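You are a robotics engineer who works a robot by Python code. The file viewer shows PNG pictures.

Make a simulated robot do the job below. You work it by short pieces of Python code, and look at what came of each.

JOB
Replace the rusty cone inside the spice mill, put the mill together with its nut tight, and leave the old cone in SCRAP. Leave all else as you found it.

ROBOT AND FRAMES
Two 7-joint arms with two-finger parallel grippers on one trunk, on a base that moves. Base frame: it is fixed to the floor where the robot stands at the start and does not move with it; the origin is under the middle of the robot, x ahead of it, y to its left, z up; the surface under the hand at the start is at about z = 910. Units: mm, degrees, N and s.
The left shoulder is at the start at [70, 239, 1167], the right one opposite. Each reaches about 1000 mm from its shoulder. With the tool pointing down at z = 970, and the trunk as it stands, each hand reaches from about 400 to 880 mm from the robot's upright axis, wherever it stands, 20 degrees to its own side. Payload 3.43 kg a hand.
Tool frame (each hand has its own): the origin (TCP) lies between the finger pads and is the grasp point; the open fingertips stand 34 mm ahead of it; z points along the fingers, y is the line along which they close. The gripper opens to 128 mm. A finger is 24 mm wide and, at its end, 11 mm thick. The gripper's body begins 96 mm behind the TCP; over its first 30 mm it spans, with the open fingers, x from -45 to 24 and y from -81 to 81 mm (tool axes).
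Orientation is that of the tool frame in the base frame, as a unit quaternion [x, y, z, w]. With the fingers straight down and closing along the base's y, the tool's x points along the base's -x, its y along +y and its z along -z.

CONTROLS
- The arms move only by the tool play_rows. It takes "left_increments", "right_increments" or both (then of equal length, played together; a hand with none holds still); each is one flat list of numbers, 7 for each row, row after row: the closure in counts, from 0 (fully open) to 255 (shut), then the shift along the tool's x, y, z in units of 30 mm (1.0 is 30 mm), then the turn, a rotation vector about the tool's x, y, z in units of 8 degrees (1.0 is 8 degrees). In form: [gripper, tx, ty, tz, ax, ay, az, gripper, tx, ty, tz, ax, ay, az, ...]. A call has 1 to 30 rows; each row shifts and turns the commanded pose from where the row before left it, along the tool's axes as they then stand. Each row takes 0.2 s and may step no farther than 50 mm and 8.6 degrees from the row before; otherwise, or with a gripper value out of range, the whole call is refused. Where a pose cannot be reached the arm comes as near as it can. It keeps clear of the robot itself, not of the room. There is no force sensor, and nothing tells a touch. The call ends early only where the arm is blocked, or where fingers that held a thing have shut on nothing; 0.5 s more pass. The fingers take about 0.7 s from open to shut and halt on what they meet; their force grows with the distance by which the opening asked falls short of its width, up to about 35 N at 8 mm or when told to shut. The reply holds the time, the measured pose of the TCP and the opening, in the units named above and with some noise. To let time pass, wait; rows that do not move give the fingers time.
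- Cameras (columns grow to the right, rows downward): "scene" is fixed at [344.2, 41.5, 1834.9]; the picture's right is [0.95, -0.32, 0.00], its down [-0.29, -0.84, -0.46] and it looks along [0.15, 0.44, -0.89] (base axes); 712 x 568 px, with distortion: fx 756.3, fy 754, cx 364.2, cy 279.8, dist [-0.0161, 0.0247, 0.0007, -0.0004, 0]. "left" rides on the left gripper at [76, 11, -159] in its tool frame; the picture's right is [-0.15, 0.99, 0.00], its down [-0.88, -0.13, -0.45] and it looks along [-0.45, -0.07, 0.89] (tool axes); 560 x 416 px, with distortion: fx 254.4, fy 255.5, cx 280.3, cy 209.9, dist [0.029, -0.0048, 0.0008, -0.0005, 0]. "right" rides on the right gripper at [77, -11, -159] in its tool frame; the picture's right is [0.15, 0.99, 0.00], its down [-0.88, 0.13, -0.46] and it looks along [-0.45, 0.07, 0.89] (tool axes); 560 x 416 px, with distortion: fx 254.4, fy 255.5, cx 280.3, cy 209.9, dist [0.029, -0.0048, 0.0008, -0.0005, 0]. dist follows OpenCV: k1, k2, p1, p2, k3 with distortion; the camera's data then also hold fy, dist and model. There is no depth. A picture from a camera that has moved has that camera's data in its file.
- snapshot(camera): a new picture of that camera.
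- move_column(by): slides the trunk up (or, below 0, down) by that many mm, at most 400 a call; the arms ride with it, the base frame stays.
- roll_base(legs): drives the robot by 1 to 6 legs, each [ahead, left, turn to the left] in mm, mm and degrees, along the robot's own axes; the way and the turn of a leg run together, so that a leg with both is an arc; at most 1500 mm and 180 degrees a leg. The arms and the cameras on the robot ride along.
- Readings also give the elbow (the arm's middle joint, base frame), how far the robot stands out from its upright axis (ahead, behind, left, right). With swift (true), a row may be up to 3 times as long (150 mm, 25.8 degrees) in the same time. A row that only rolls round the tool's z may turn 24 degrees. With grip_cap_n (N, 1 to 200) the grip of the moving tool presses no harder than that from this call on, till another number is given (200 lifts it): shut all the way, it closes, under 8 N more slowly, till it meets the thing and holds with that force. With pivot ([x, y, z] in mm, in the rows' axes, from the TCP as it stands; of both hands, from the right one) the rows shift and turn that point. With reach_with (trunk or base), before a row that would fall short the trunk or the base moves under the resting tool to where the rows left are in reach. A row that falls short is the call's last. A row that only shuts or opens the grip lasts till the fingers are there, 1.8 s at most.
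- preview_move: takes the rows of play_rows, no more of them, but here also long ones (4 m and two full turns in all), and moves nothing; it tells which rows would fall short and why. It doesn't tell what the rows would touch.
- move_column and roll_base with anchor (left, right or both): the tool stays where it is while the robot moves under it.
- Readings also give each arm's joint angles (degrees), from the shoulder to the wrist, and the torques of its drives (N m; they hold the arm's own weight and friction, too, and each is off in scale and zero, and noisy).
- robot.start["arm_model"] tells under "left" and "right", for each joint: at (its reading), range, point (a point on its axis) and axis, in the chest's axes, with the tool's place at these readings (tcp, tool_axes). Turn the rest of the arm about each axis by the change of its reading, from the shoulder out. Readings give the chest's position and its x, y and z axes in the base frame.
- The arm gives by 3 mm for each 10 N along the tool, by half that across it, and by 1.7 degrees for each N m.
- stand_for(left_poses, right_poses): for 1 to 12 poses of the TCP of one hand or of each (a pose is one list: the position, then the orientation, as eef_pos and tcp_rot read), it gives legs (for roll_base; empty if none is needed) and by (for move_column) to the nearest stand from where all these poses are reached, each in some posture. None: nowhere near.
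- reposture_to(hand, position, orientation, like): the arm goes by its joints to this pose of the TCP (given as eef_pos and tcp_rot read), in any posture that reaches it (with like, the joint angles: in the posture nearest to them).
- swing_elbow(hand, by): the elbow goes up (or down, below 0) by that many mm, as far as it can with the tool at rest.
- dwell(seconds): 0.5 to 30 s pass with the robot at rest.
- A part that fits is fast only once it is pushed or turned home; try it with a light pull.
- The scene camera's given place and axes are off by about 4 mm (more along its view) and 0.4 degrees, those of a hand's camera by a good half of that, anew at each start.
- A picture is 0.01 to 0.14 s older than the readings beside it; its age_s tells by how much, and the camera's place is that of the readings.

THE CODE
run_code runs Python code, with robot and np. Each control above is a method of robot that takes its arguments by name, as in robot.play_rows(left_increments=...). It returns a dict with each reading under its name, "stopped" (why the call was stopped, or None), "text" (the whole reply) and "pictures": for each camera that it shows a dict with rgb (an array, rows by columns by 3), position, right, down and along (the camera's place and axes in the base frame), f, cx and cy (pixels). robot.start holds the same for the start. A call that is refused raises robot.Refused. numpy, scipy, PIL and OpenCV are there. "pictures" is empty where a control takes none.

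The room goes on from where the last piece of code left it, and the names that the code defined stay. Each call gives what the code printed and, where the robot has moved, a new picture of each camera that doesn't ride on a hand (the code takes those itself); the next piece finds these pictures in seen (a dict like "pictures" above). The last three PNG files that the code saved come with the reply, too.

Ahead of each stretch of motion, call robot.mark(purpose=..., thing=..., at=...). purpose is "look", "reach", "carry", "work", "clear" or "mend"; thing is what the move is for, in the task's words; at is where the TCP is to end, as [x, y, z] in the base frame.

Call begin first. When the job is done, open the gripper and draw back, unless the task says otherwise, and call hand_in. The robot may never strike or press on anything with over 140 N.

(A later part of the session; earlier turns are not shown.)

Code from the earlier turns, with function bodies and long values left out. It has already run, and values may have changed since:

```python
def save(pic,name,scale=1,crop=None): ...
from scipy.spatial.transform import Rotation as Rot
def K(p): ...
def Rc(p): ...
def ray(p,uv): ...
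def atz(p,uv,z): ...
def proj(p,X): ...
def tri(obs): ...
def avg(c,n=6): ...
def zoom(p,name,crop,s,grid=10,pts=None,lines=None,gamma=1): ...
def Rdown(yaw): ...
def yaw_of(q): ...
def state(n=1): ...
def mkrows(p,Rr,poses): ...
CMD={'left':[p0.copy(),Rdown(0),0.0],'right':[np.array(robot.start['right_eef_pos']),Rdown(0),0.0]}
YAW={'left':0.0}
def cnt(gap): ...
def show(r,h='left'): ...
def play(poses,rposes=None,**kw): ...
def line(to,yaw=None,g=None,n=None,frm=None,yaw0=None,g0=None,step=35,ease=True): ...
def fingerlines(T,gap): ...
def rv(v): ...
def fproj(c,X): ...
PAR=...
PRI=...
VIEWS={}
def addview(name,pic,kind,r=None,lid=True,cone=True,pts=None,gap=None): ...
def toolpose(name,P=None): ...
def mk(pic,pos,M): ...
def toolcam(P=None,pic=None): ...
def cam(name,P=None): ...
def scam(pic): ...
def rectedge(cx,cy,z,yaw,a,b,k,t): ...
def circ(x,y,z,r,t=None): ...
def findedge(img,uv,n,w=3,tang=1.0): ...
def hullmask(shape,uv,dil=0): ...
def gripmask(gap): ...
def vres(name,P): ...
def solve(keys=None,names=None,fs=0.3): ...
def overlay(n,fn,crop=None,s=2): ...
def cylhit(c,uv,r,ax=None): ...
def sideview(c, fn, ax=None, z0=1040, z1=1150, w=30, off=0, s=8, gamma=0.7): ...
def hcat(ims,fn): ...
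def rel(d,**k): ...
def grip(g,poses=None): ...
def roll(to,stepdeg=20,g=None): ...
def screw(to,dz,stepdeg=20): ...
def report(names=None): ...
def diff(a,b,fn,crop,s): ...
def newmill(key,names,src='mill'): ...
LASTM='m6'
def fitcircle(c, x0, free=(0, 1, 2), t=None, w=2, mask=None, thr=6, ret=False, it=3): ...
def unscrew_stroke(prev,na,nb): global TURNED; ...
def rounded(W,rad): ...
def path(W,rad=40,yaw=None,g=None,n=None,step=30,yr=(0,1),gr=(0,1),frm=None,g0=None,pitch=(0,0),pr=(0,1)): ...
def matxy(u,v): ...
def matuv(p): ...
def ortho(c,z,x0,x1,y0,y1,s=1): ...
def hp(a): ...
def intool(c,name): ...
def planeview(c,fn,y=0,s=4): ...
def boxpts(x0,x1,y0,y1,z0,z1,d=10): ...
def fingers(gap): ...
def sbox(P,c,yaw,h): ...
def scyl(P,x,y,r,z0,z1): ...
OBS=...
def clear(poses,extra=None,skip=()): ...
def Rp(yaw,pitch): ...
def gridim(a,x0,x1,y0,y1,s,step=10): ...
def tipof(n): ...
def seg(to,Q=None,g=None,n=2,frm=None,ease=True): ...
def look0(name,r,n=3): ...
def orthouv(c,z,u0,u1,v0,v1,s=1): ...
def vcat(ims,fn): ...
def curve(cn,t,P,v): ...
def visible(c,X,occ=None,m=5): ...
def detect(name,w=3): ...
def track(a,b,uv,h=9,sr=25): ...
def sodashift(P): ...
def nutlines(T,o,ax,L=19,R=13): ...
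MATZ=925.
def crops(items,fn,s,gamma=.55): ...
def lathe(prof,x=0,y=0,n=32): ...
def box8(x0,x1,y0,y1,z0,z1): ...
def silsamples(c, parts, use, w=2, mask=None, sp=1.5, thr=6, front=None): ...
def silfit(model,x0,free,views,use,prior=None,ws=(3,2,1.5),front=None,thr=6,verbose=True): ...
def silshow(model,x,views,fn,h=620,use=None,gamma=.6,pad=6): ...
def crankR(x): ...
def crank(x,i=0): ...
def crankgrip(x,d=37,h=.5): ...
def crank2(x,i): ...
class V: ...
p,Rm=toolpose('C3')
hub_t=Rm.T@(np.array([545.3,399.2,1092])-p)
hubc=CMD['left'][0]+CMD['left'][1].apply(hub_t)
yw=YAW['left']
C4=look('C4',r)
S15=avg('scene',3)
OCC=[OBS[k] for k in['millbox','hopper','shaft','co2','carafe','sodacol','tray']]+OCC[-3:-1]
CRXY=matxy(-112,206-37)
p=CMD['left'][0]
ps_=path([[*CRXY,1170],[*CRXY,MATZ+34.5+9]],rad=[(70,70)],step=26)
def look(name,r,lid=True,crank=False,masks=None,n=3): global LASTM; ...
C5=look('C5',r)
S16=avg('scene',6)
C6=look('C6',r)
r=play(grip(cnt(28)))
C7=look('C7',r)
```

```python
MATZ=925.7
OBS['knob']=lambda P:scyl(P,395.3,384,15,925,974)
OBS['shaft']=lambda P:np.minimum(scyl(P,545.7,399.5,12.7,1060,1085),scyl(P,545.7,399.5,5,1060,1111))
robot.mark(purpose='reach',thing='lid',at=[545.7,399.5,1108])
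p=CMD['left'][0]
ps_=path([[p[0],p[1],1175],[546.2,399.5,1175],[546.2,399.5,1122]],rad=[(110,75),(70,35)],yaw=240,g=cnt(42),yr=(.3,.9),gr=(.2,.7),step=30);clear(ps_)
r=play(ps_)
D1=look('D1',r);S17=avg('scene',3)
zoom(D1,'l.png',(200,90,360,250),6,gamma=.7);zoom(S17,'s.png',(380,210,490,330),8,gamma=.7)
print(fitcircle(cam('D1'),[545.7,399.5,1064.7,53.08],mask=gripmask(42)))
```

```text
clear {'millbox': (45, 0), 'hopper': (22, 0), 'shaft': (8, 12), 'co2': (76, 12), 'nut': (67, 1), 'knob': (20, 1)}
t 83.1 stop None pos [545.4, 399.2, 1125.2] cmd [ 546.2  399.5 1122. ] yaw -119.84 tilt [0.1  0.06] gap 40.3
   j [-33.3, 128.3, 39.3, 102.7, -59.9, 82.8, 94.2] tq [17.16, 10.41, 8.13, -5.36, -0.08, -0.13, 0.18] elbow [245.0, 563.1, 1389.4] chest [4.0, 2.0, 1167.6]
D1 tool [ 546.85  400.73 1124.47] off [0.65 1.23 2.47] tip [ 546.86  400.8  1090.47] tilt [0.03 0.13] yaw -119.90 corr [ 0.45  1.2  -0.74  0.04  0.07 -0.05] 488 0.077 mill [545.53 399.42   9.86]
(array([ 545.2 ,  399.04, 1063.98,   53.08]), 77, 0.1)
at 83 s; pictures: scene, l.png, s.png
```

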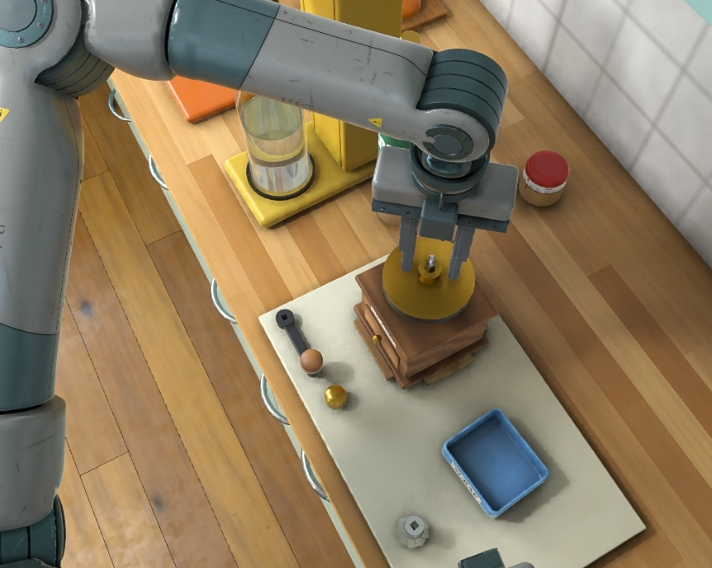

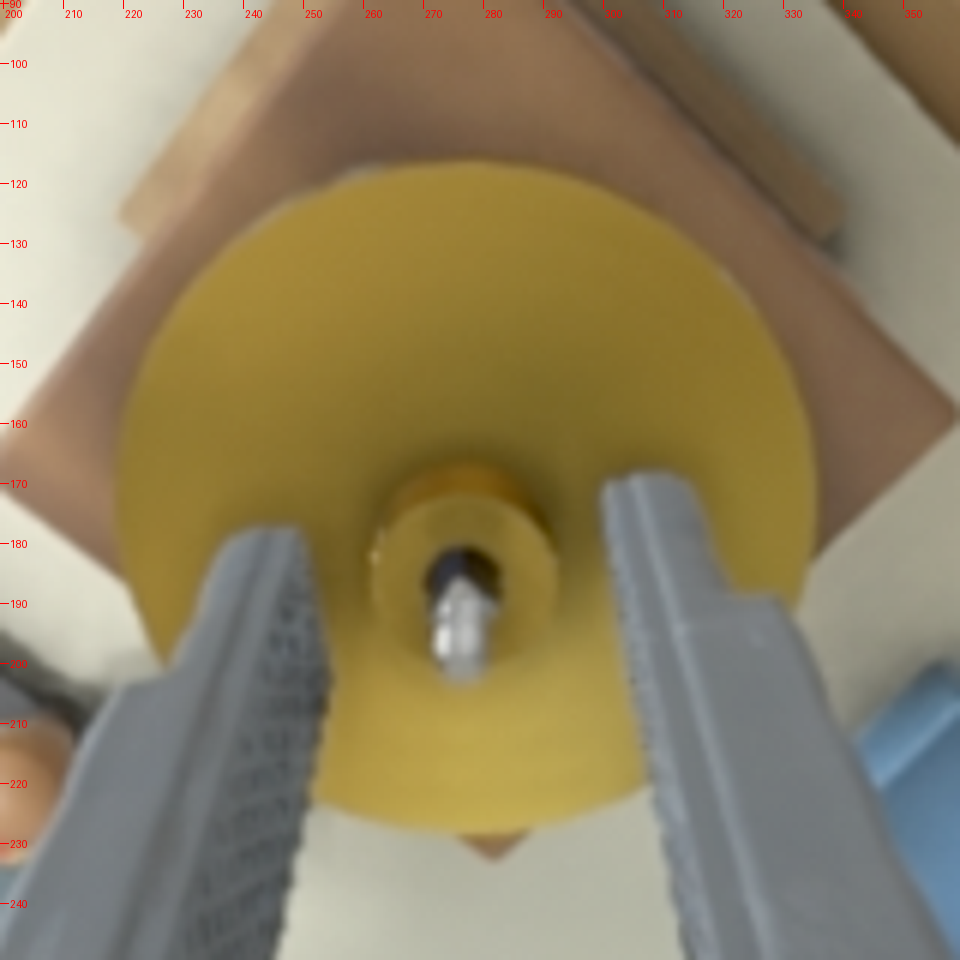

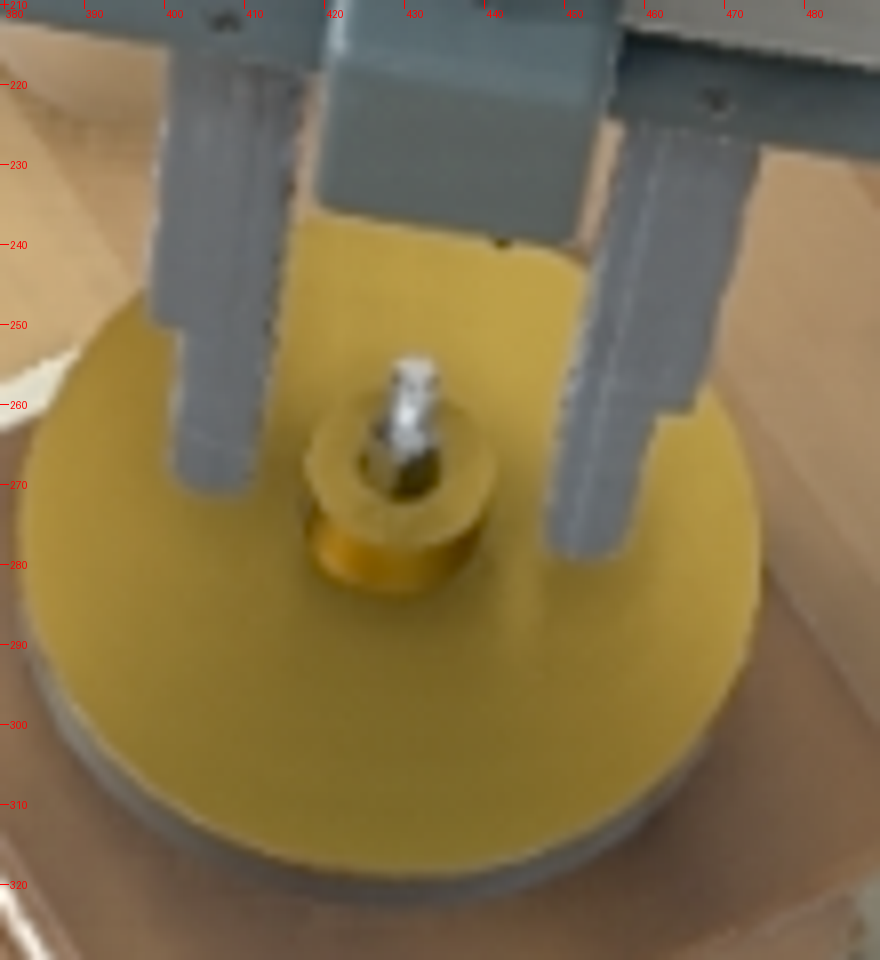

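```python
d=np.array([545.4,399.3,1107.8])-toolpose('D1')[0]
r=play(grip(255,seg(CMD['left'][0]+d,g=cnt(34),n=3)),grip_cap_n=22)
D2=look('D2',r)
print(fitcircle(toolcam(pic=D2),[0,0,43.5,53.08],mask=gripmask(25),w=3))
LIDXY=matxy(-83,-8)
robot.mark(purpose='carry',thing='lid',at=[*LIDXY,MATZ+47])
if 22<r['left_finger_gap']<27:
    r=play(seg(CMD['left'][0]+[0,0,72],n=9))
    D3=look('D3',r,lid=False,masks=[fproj(toolcam(),circ(0,0,43.5,55))]);S18=avg('scene',3)
    print(fitcircle(toolcam(pic=D3),[0,0,43.5,53.08],mask=gripmask(25),w=3))
    crops([(p,(200,100,360,260)) for p in [D2,D3]],'l.png',4,.7);zoom(S18,'s.png',(370,180,500,330),7,gamma=.7)
```

```text
t 84.9 stop None pos [543.9, 397.8, 1107.7] cmd [ 544.75  398.07 1105.33] yaw -119.84 tilt [ 0.06 -0.1 ] gap 24.8
   j [-34.2, 128.0, 38.5, 104.3, -60.8, 80.7, 95.1] tq [16.49, 9.84, 7.2, -5.04, -0.09, -0.25, 0.05] elbow [247.8, 563.1, 1382.6] chest [3.7, 2.0, 1167.6]
D2 tool [ 545.46  398.12 1107.69] off [0.71 0.05 2.36] tip [ 545.51  398.11 1073.69] tilt [ 0.08 -0.02] yaw -119.91 corr [ 0.62  0.8  -0.17  0.04  0.01  0.03] 469 0.072 mill [545.86 399.45   9.7 ]
(array([ 0.96, -0.22, 43.79, 53.08]), 76, 0.124)
t 87.2 stop None pos [542.5, 397.4, 1179.3] cmd [ 544.75  398.07 1177.33] yaw -119.84 tilt [ 0.06 -0.1 ] gap 24.8
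   j [-30.3, 129.9, 41.7, 98.7, -56.3, 88.7, 92.6] tq [17.82, 11.44, 8.47, -6.39, 0.06, 0.05, 0.08] elbow [234.5, 553.8, 1407.5] chest [4.2, 2.1, 1167.2]
D3 tool [ 543.58  398.29 1178.23] off [-1.17  0.21  0.9 ] tip [ 543.59  398.25 1144.23] tilt [ 0.02 -0.06] yaw -119.92 corr [ 0.34  0.62 -0.61 -0.05 -0.03  0.03] 469 0.078 mill [546.17 399.5    9.79]
(array([ 1.09, -0.28, 43.78, 53.08]), 80, 0.169)
at 87 s; pictures: scene, l.png, s.png
```

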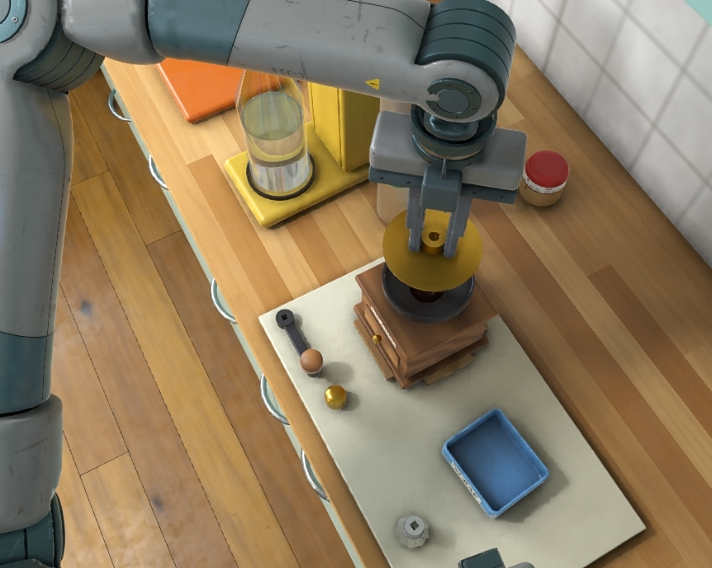

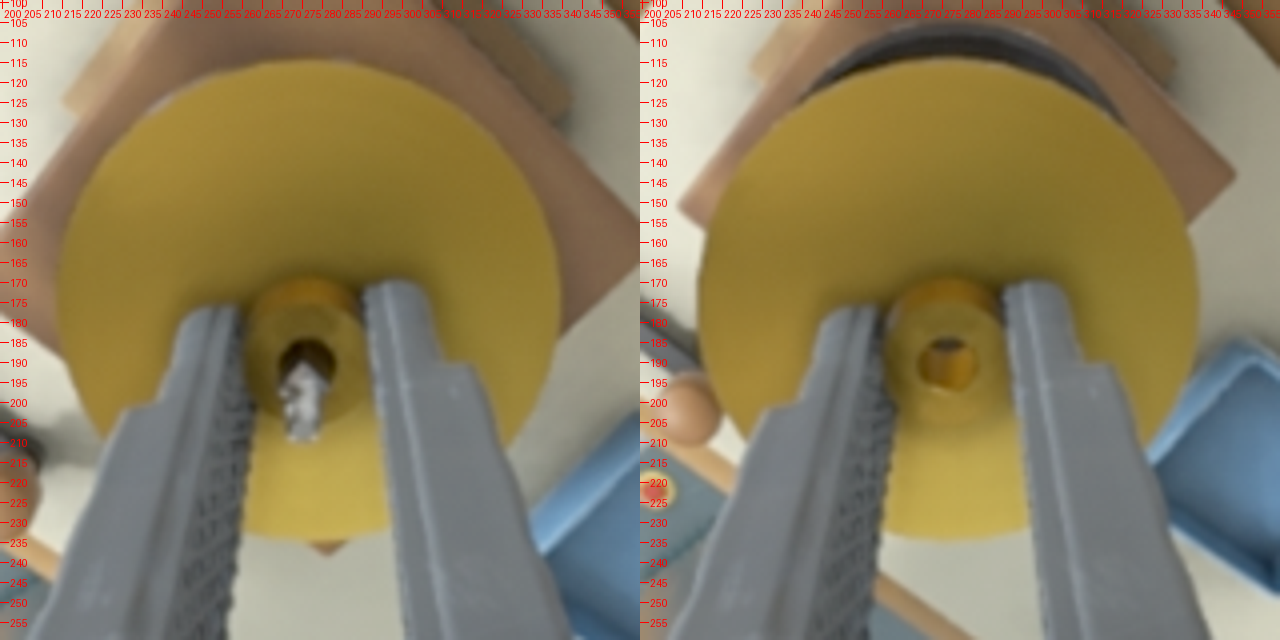

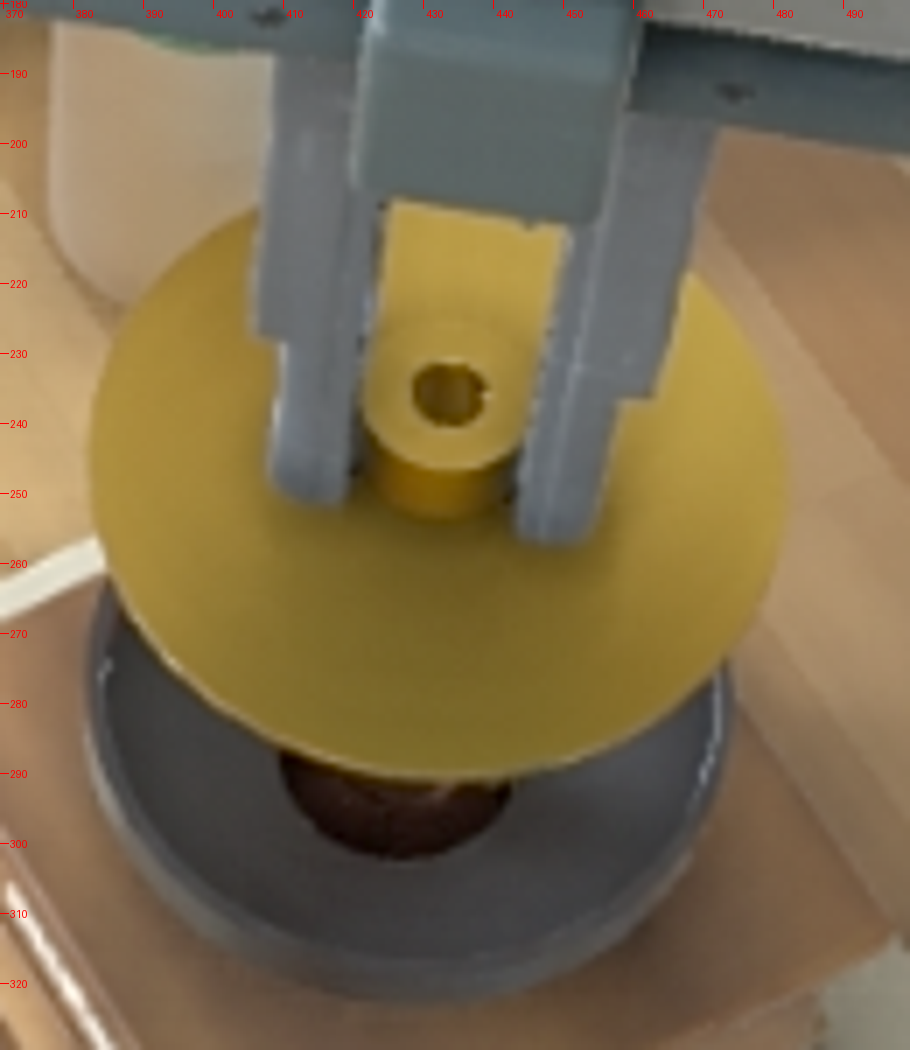

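```python
LIDP=np.vstack([circ(1,0,46,rr,np.arange(36)/36) for rr in[53,45,37,29,21,13]])
p=CMD['left'][0]
ps_=path([[*LIDXY,1180],[*LIDXY,MATZ+46+14]],rad=[(70,80)],step=26);clear(ps_,LIDP)
r=play(ps_)
LM=[fproj(toolcam(),circ(1,0,43.5,55))]
D4=look('D4',r,lid=False,masks=LM);S19=avg('scene',6)
print(fitcircle(toolcam(pic=D4),[0,0,43.5,53.08],mask=gripmask(25),w=3))
save(D4,'l.png',2);zoom(S19,'s.png',(375,230,485,330),10,gamma=.6)
```

```text
clear {'millbox': (28, 8), 'hopper': (65, 0), 'shaft': (20, 0), 'tray': (15, 11), 'newcone': (25, 12), 'nut': (20, 11), 'knob': (67, 10)}
t 91.1 stop None pos [445.8, 258.2, 987.5] cmd [445.36 257.89 985.7 ] yaw -120.00 tilt [ 0.06 -0.1 ] gap 24.8
   j [-41.0, 137.5, 37.1, 132.8, -72.2, 57.5, 128.7] tq [17.36, 5.72, 6.51, -4.43, -0.03, 0.09, 0.08] elbow [305.0, 516.1, 1397.9] chest [4.3, 1.2, 1166.5]
D4 tool [446.31 257.55 987.08] off [ 0.95 -0.34  1.38] tip [446.34 257.49 953.08] tilt [ 0.05 -0.09] yaw -120.02 corr [-0.15 -0.03 -0.04  0.    0.01 -0.02] 3 1.279 mill [546.17 399.5    9.79]
(array([ 0.78, -0.34, 43.48, 53.08]), 79, 0.196)
at 91 s; pictures: scene, l.png, s.png
```

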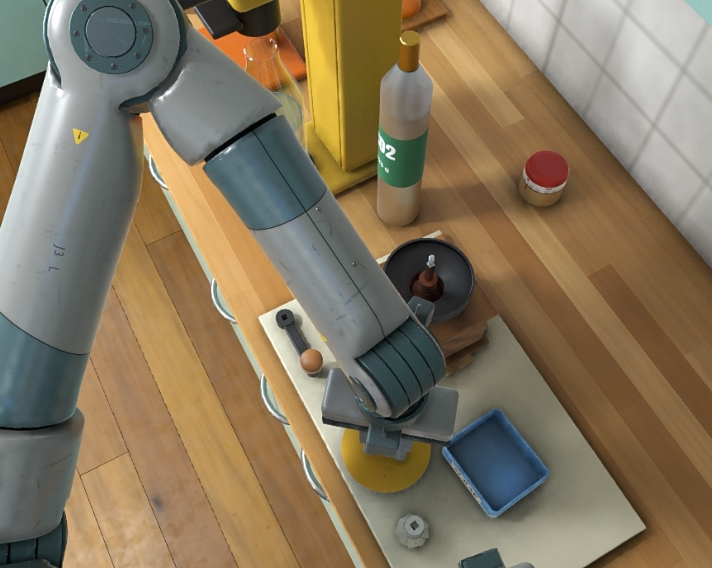

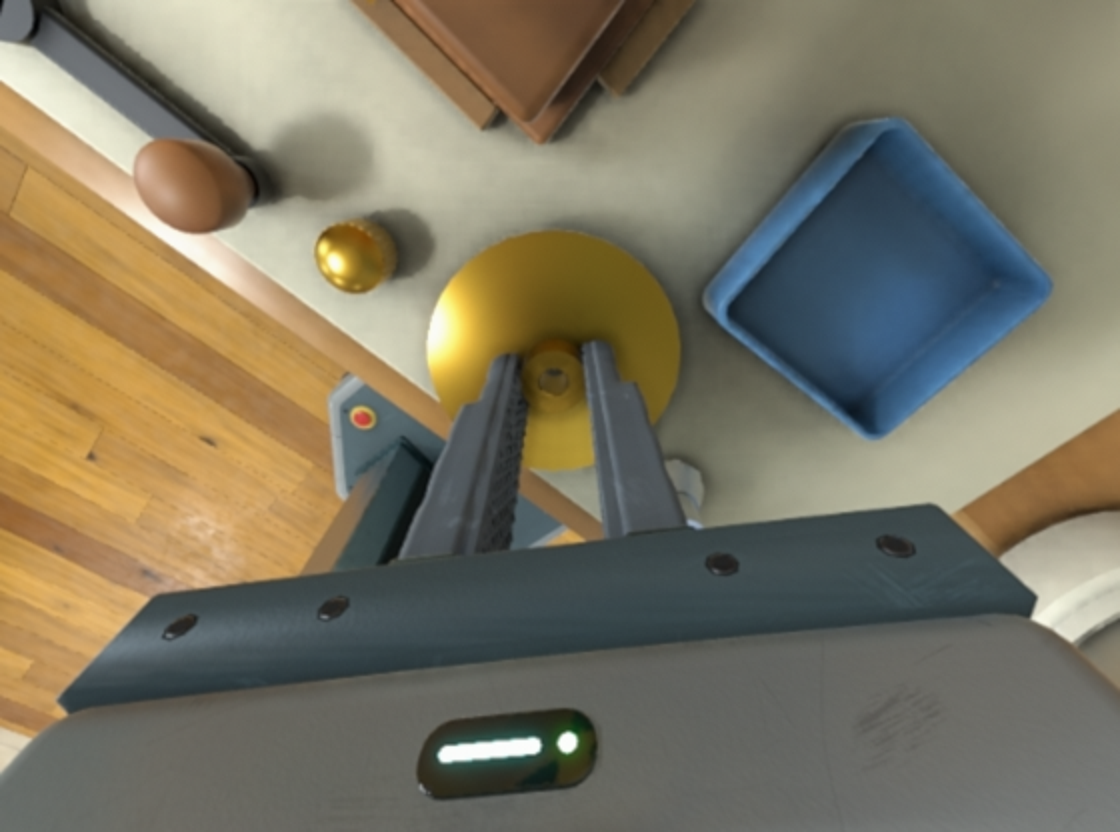

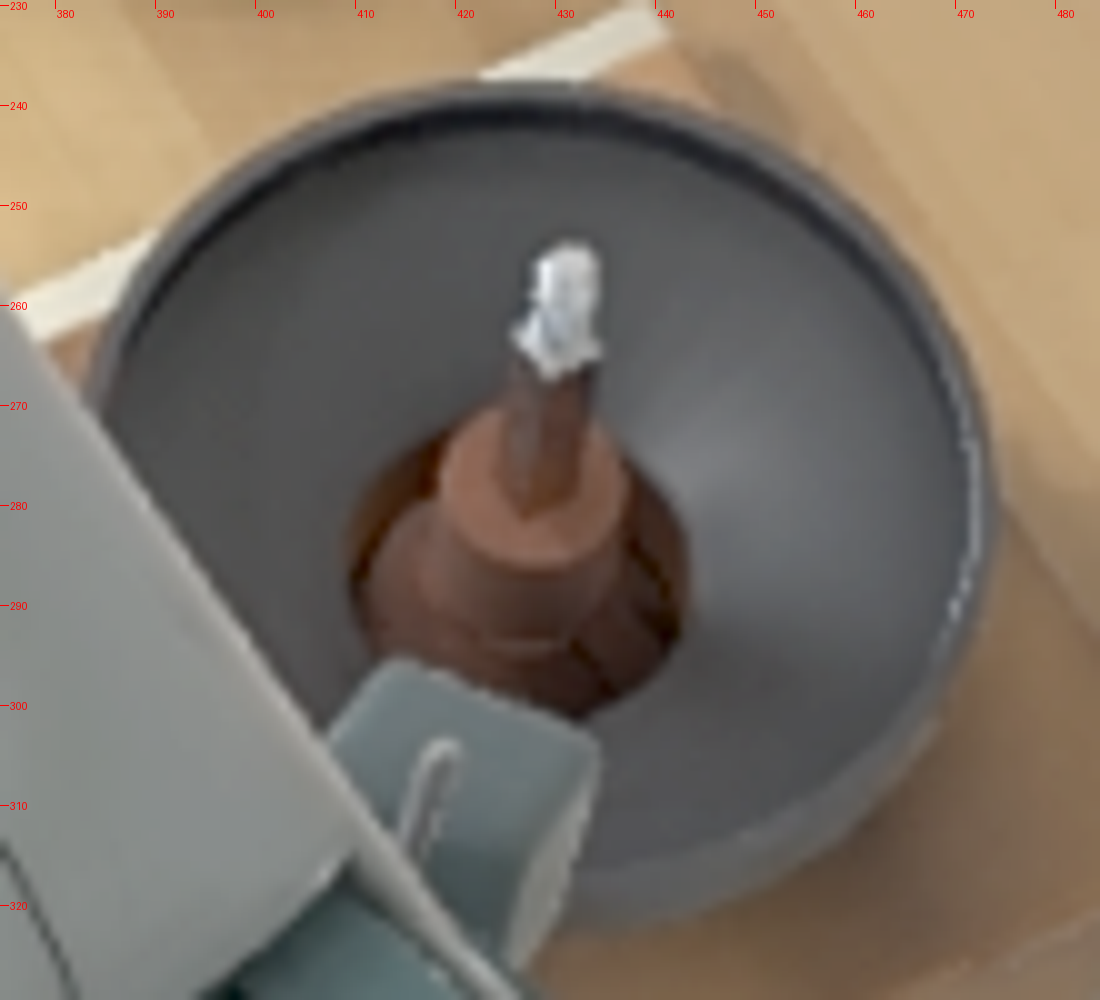

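```python
r=play(seg(CMD['left'][0]+[0,0,-18],n=4));D5=look0('D5',r)
print(fitcircle(toolcam(pic=D5),[0,0,43.5,53.08],mask=gripmask(25),w=3))
hcat([sideview(scam(S19),None,off=o,w=25,ax=[546,399.5],z0=1010,z1=1125) for o in [0,11]],'s.png')
c19=scam(S19)
print('neck top',fitcircle(c19,[546,399.5,1060,11],free=(0,2,3),t=np.linspace(.32,1.0,40),w=2))
print('throat',fitcircle(c19,[546,399.5,1036,21],free=(0,2,3),t=np.r_[np.linspace(.28,.5,20),np.linspace(.78,1.05,20)],w=2))
print('rim',fitcircle(c19,[546,399.5,1062,53],free=(0,2,3),t=np.linspace(-.1,.38,50),w=2))
```

```text
t 92.2 stop None pos [443.5, 256.6, 975.2] cmd [445.36 257.89 967.7 ] yaw -120.00 tilt [0.1  0.06] gap 24.8
   j [-42.5, 138.0, 36.1, 133.3, -74.5, 55.8, 130.2] tq [12.56, 6.3, 3.66, -2.42, 0.09, -0.54, 0.12] elbow [312.9, 509.2, 1391.7] chest [2.7, -0.0, 1165.8]
D5 tool [444.42 256.65 974.44] off [-0.94 -1.25  6.74] tip [444.48 256.67 940.44]
(array([ 0.88, -0.27, 43.54, 53.08]), 80, 0.172)
neck top (array([ 545.41,  399.5 , 1061.29,   10.52]), 37, 0.055)
throat (array([ 545.34,  399.5 , 1039.09,   20.35]), 39, 0.084)
rim (array([ 545.55,  399.5 , 1063.36,   52.69]), 46, 0.068)
at 92 s; pictures: scene, s.png
```

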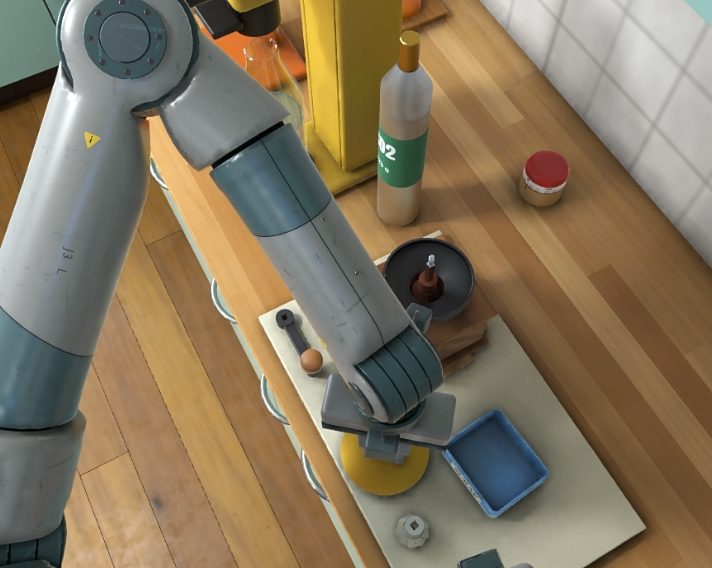

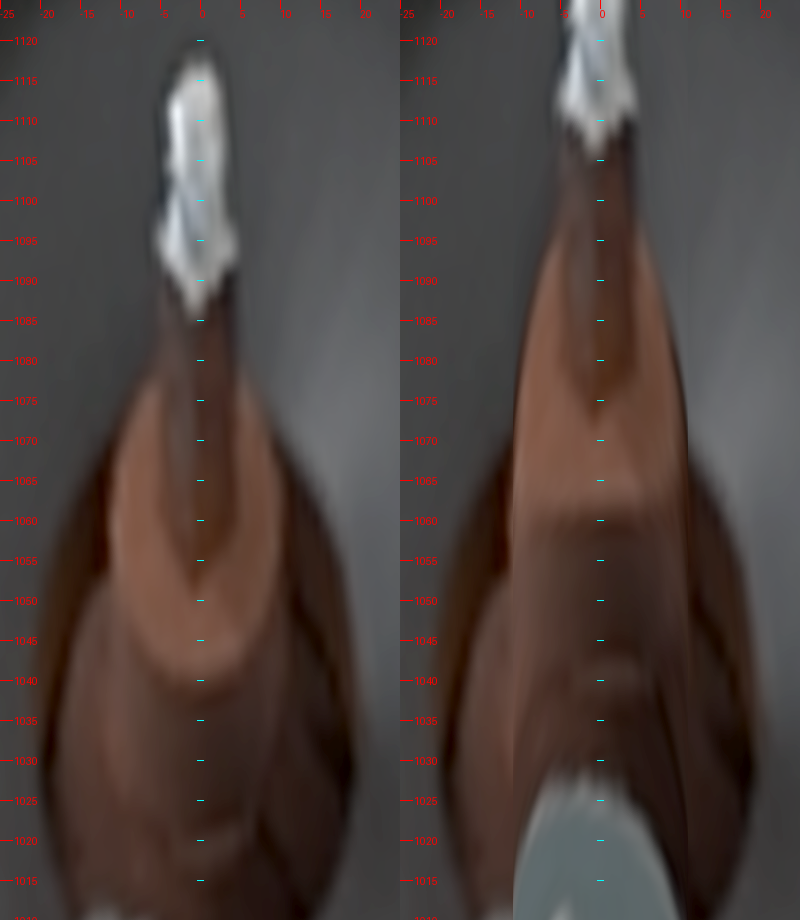

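```python
robot.mark(purpose='clear',thing='lid',at=[445,257,1030])
r=play(grip(cnt(38),seg(CMD['left'][0]+[-0.5,-0.5,5],n=1)))
D6=look0('D6',r);print(fitcircle(toolcam(pic=D6),[0,0,43.5,53.08],mask=gripmask(38),w=3))
OBS['shaft']=lambda P:np.minimum(scyl(P,545.6,399.5,10.5,1040,1061.3),scyl(P,545.6,399.5,5,1060,1111))
def hop(P):
    rr=np.hypot(P[:,0]-545.6,P[:,1]-399.5);d=scyl(P,545.6,399.5,53,1018,1064)
    return np.where((rr<50)&(P[:,2]>1030),np.minimum((P[:,2]-(1039+0.64*np.maximum(rr-20.3,0)))*.84,np.hypot(50-rr,np.maximum(P[:,2]-1064,0))),d)
OBS['hopper']=hop
OBS['lid']=lambda P:np.minimum(scyl(P,445,257.5,53,925,936),scyl(P,445,257.5,12.5,925,952))
robot.mark(purpose='reach',thing='rusty cone',at=[545.5,399.5,1082])
p=CMD['left'][0]
ps_=path([[p[0],p[1],1160],[545.7,399.3,1160],[545.7,399.3,1097]],rad=[(110,80),(75,35)],g=cnt(33),gr=(.5,.9),step=30);clear(ps_)
r=play(ps_)
E1=look('E1',r,lid=False);S20=avg('scene',4)
zoom(E1,'l.png',(200,90,360,260),6,gamma=.6);zoom(S20,'s.png',(375,210,490,330),8,gamma=.6)
```

```text
t 92.9 stop None pos [443.6, 256.5, 974.7] cmd [444.86 257.39 972.7 ] yaw -120.00 tilt [ 0.06 -0.1 ] gap 38.0
   j [-42.4, 138.0, 36.1, 133.4, -74.5, 55.8, 130.2] tq [17.12, 5.49, 5.61, -3.15, -0.05, 0.04, 0.15] elbow [312.9, 509.2, 1391.7] chest [3.7, 0.2, 1166.0]
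D6 tool [444.51 256.75 973.86] off [-0.35 -0.64  1.16] tip [444.54 256.7  939.86]
(array([ 0.97, -0.22, 43.11, 53.08]), 81, 0.146)
clear {'millbox': (44, 12), 'hopper': (15, 12), 'shaft': (6, 12), 'co2': (72, 12), 'tray': (36, 0), 'newcone': (54, 0), 'nut': (44, 0), 'knob': (83, 0), 'lid': (6, 0)}
t 96.3 stop None pos [544.2, 400.0, 1096.4] cmd [ 545.7  399.3 1097. ] yaw -120.15 tilt [ 0.21 -0.14] gap 31.7
   j [-35.0, 127.4, 38.2, 104.9, -61.7, 79.6, 95.1] tq [18.0, 10.32, 8.32, -5.13, -0.07, -0.1, 0.16] elbow [249.4, 567.4, 1379.5] chest [3.8, 1.4, 1167.5]
E1 tool [ 545.99  400.   1096.06] off [ 0.29  0.7  -0.94] tip [ 546.09  399.92 1062.06] tilt [ 0.17 -0.15] yaw -120.05 corr [ 1.17  0.32 -0.47 -0.   -0.01  0.08] 397 0.056 mill [545.72 399.75   9.89]
at 96 s; pictures: scene, l.png, s.png
```

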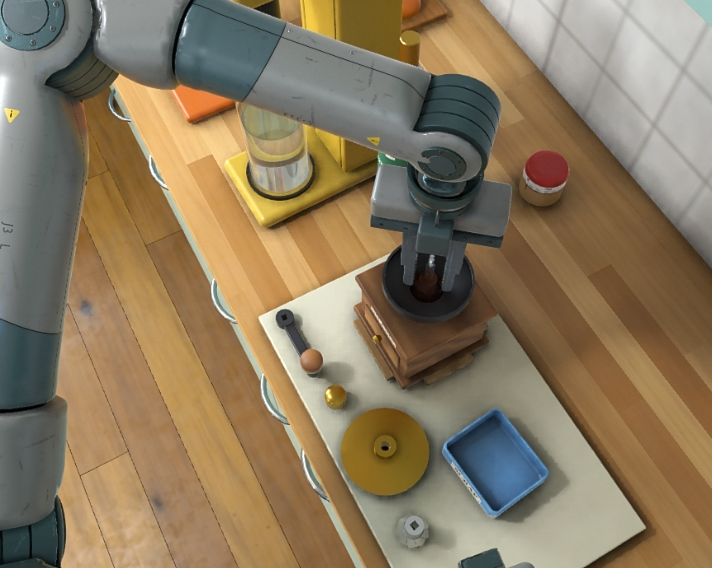

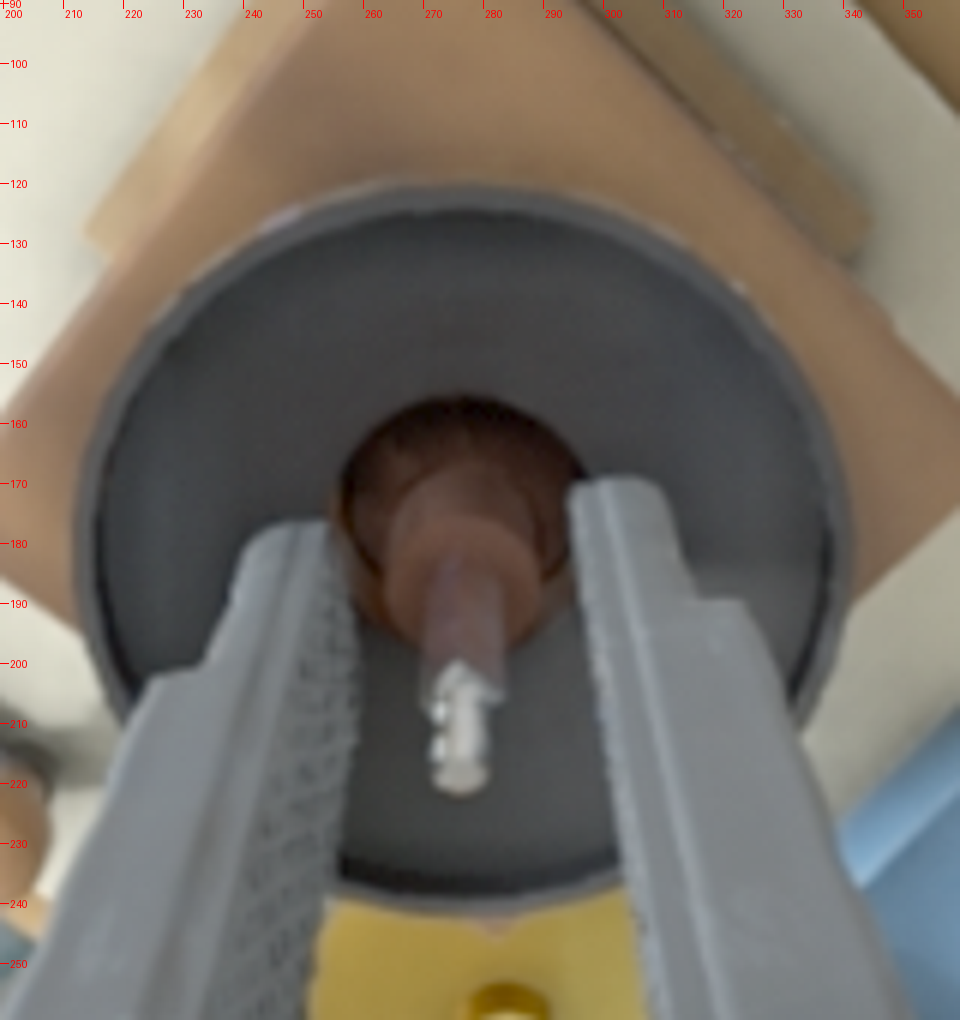

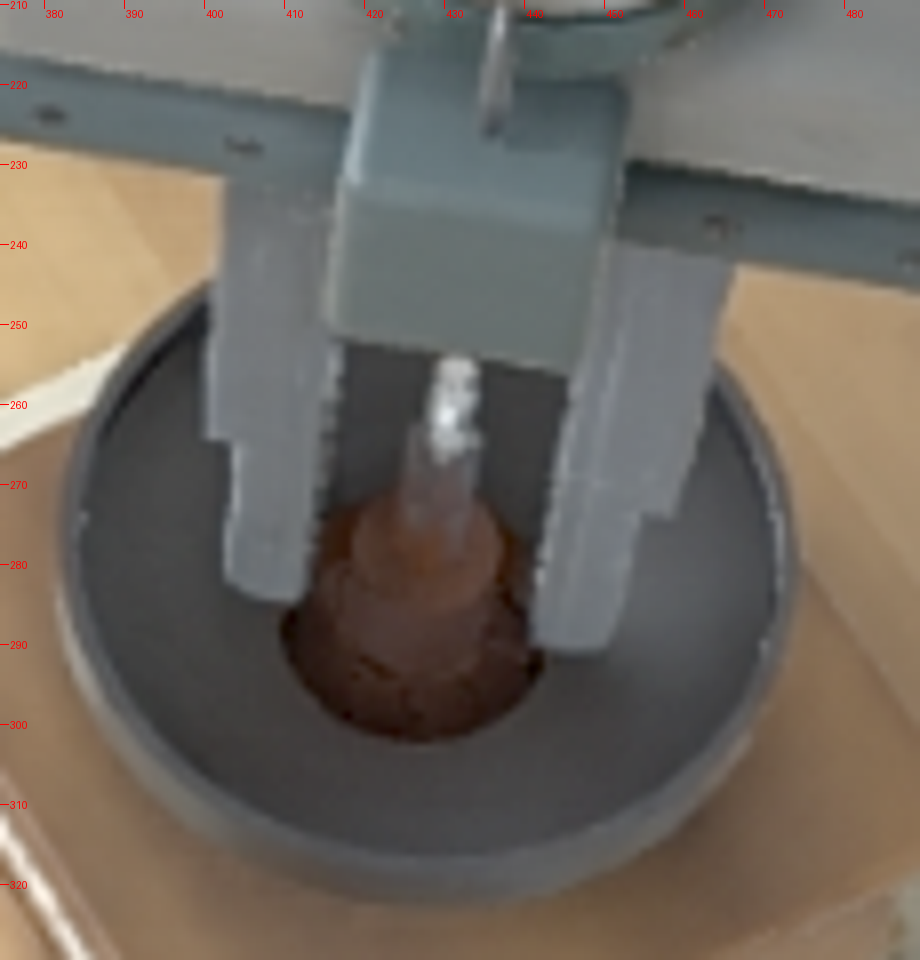

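```python
cE=cam('E1')
print('stud',tri([(c19,(431.3,256.6)),(cE,(276.2,218))]))
print('stud circle',fitcircle(cE,[545.6,399.6,1110,3],free=(0,2,3),t=np.linspace(.42,.92,20),w=1.5))
print('neck top',fitcircle(cE,[545.6,399.6,1061.3,10.5],free=(0,1,3),t=np.r_[np.linspace(-.25,.1,20),np.linspace(.22,.58,20)],w=1.5,thr=3))
print('throat',fitcircle(cE,[545.6,399.6,1039,20.35],free=(0,1,3),mask=gripmask(32),w=1.5))
print('rim',fitcircle(cE,[545.6,399.6,1063.3,52.7],free=(0,1,2),mask=gripmask(32),w=1.5))
for uv in [(269.3,206.3),(283.3,205),(275.7,199.3)]: print(atz(cE,uv,1095))
print('square',tri([(c19,(425.7,262.8)),(cE,(269.3,206.3))]),tri([(c19,(434.6,264.6)),(cE,(283.3,205))]))
d=np.array([545.6,399.6,1080])-toolpose('E1')[0];d[2]=1080-CMD['left'][0][2]
r=play(grip(255,seg(CMD['left'][0]+d,g=cnt(28),n=3)),grip_cap_n=22)
E2=look('E2',r,lid=False)
crops([(E1,(245,150,310,235)),(E2,(245,150,310,235))],'l.png',11,.6)
```

```text
stud (array([ 545.17,  399.19, 1112.26]), [array([-0., -0.]), array([ 0., -0.])])
stud circle (array([ 545.46,  399.6 , 1112.98,    2.68]), 20, 0.107)
neck top (array([ 545.21,  399.3 , 1061.3 ,   10.54]), 36, 0.094)
throat (array([ 545.53,  399.77, 1039.  ,   20.06]), 57, 0.118)
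rim (array([ 545.22,  399.14, 1062.97,   52.7 ]), 78, 0.089)
[ 541.14  402.15 1095.  ]
[ 549.46  396.8  1095.  ]
[ 548.04  403.54 1095.  ]
square (array([ 541.2 ,  402.23, 1095.21]), [array([0., 0.]), array([-0.,  0.])]) (array([ 549.59,  396.9 , 1095.33]), [array([-0., -0.]), array([ 0.1, -0. ])])
t 98.2 stop None pos [543.6, 398.7, 1081.4] cmd [ 545.31  398.9  1080.  ] yaw -120.16 tilt [ 0.16 -0.04] gap 20.3
   j [-35.8, 127.2, 37.3, 106.3, -62.8, 77.8, 96.0] tq [16.82, 9.83, 8.12, -5.52, -0.06, 0.18, 0.09] elbow [253.4, 569.9, 1373.7] chest [3.9, 1.2, 1167.5]
E2 tool [ 544.55  399.17 1080.57] off [-0.75  0.27  0.57] tip [ 544.65  399.18 1046.57] tilt [0.16 0.02] yaw -120.03 corr [ 0.85  0.58 -0.5   0.06 -0.01  0.08] 383 0.063 mill [546.   399.91   9.93]
at 98 s; pictures: scene, l.png
```

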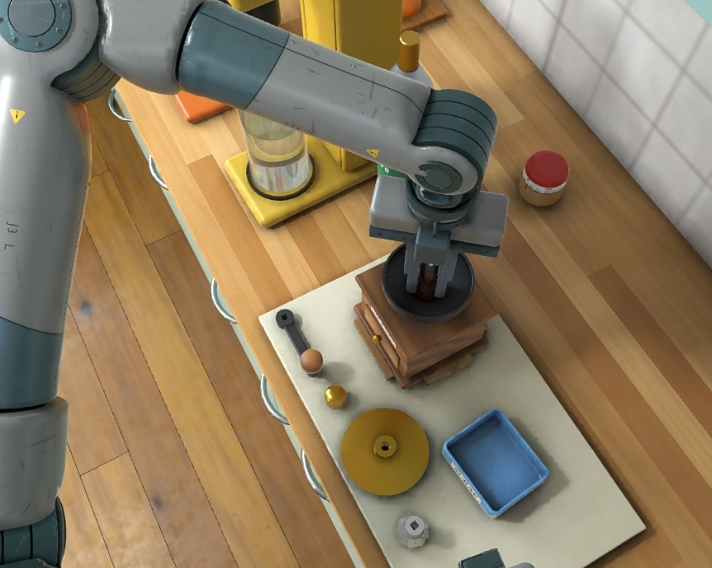

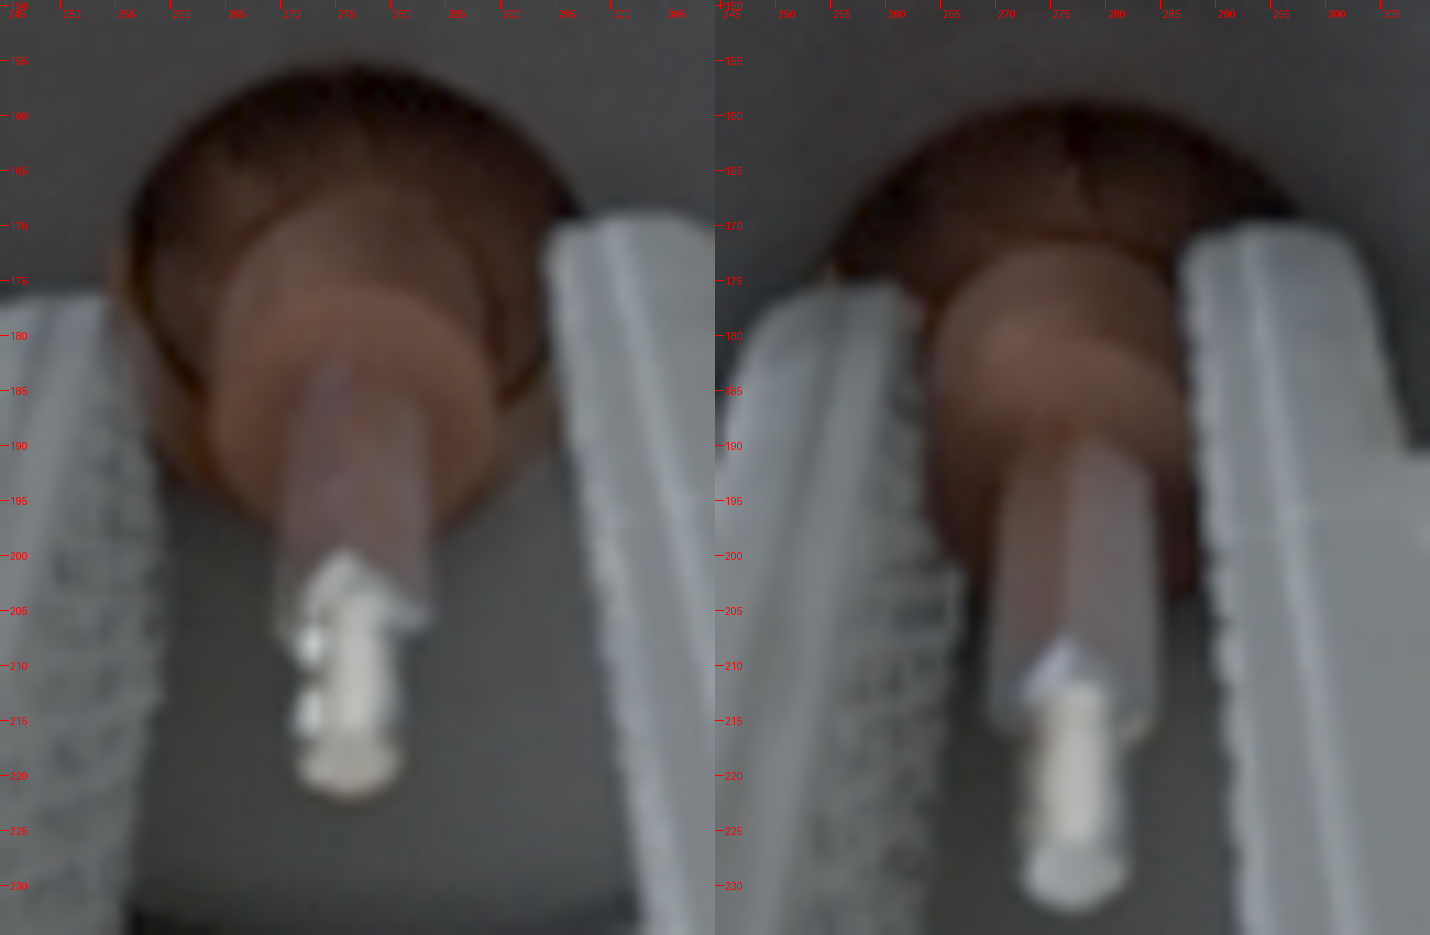

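```python
TRAYXY=matxy(24,-82);print(TRAYXY)
robot.mark(purpose='carry',thing='rusty cone',at=[*TRAYXY,988])
r=play(seg(CMD['left'][0]+[1.2,0.3,25],n=4))
E3=look('E3',r,lid=False)
f=fitcircle(cam('E3'),[545.6,399.6,1063.3,52.7],free=(0,1,2),mask=gripmask(21),w=2.5);print('rim',f)
if abs(f[0][2]-1063)<2 and f[2]<.2:
    r=play(seg(CMD['left'][0]+[0.4,0,80],n=9))
    E4=look('E4',r,lid=False);S21=avg('scene',4)
    crops([(E3,(235,130,320,235)),(E4,(235,130,320,235))],'l.png',8,.6);zoom(S21,'s.png',(375,200,490,330),8,gamma=.6)
```

```text
[563.37 203.13]
t 99.7 stop None pos [543.8, 399.1, 1105.1] cmd [ 546.51  399.2  1105.  ] yaw -120.10 tilt [ 0.02 -0.26] gap 20.3
   j [-34.1, 128.1, 37.8, 104.2, -60.6, 80.2, 94.5] tq [18.87, 11.42, 9.39, -7.08, -0.49, -0.37, 0.16] elbow [248.4, 565.5, 1387.7] chest [3.7, 1.4, 1167.5]
E3 tool [ 545.91  399.92 1104.41] off [-0.59  0.72 -0.59] tip [ 545.91  399.84 1070.41] tilt [ 0.   -0.14] yaw -120.02 corr [ 0.76  0.53 -0.63  0.03  0.02  0.05] 405 0.060 mill [546.38 400.42   9.8 ]
rim (array([ 545.55,  399.75, 1062.8 ,   52.7 ]), 78, 0.117)
t 102.4 stop None pos [544.7, 399.2, 1188.1] cmd [ 546.91  399.2  1185.  ] yaw -120.10 tilt [ 0.16 -0.04] gap 20.3
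   j [-29.8, 130.5, 41.5, 97.4, -55.6, 89.3, 91.6] tq [17.92, 11.8, 8.57, -5.99, 0.09, 0.0, 0.19] elbow [236.1, 549.6, 1410.3] chest [4.0, 1.5, 1168.0]
E4 tool [ 545.45  399.46 1187.92] off [-1.45  0.26  2.92] tip [ 545.52  399.39 1153.92] tilt [ 0.12 -0.11] yaw -120.04 corr [ 0.62  0.15 -0.22 -0.08 -0.01  0.01] 485 0.080 mill [546.01 400.24   9.72]
at 102 s; pictures: scene, l.png, s.png
```

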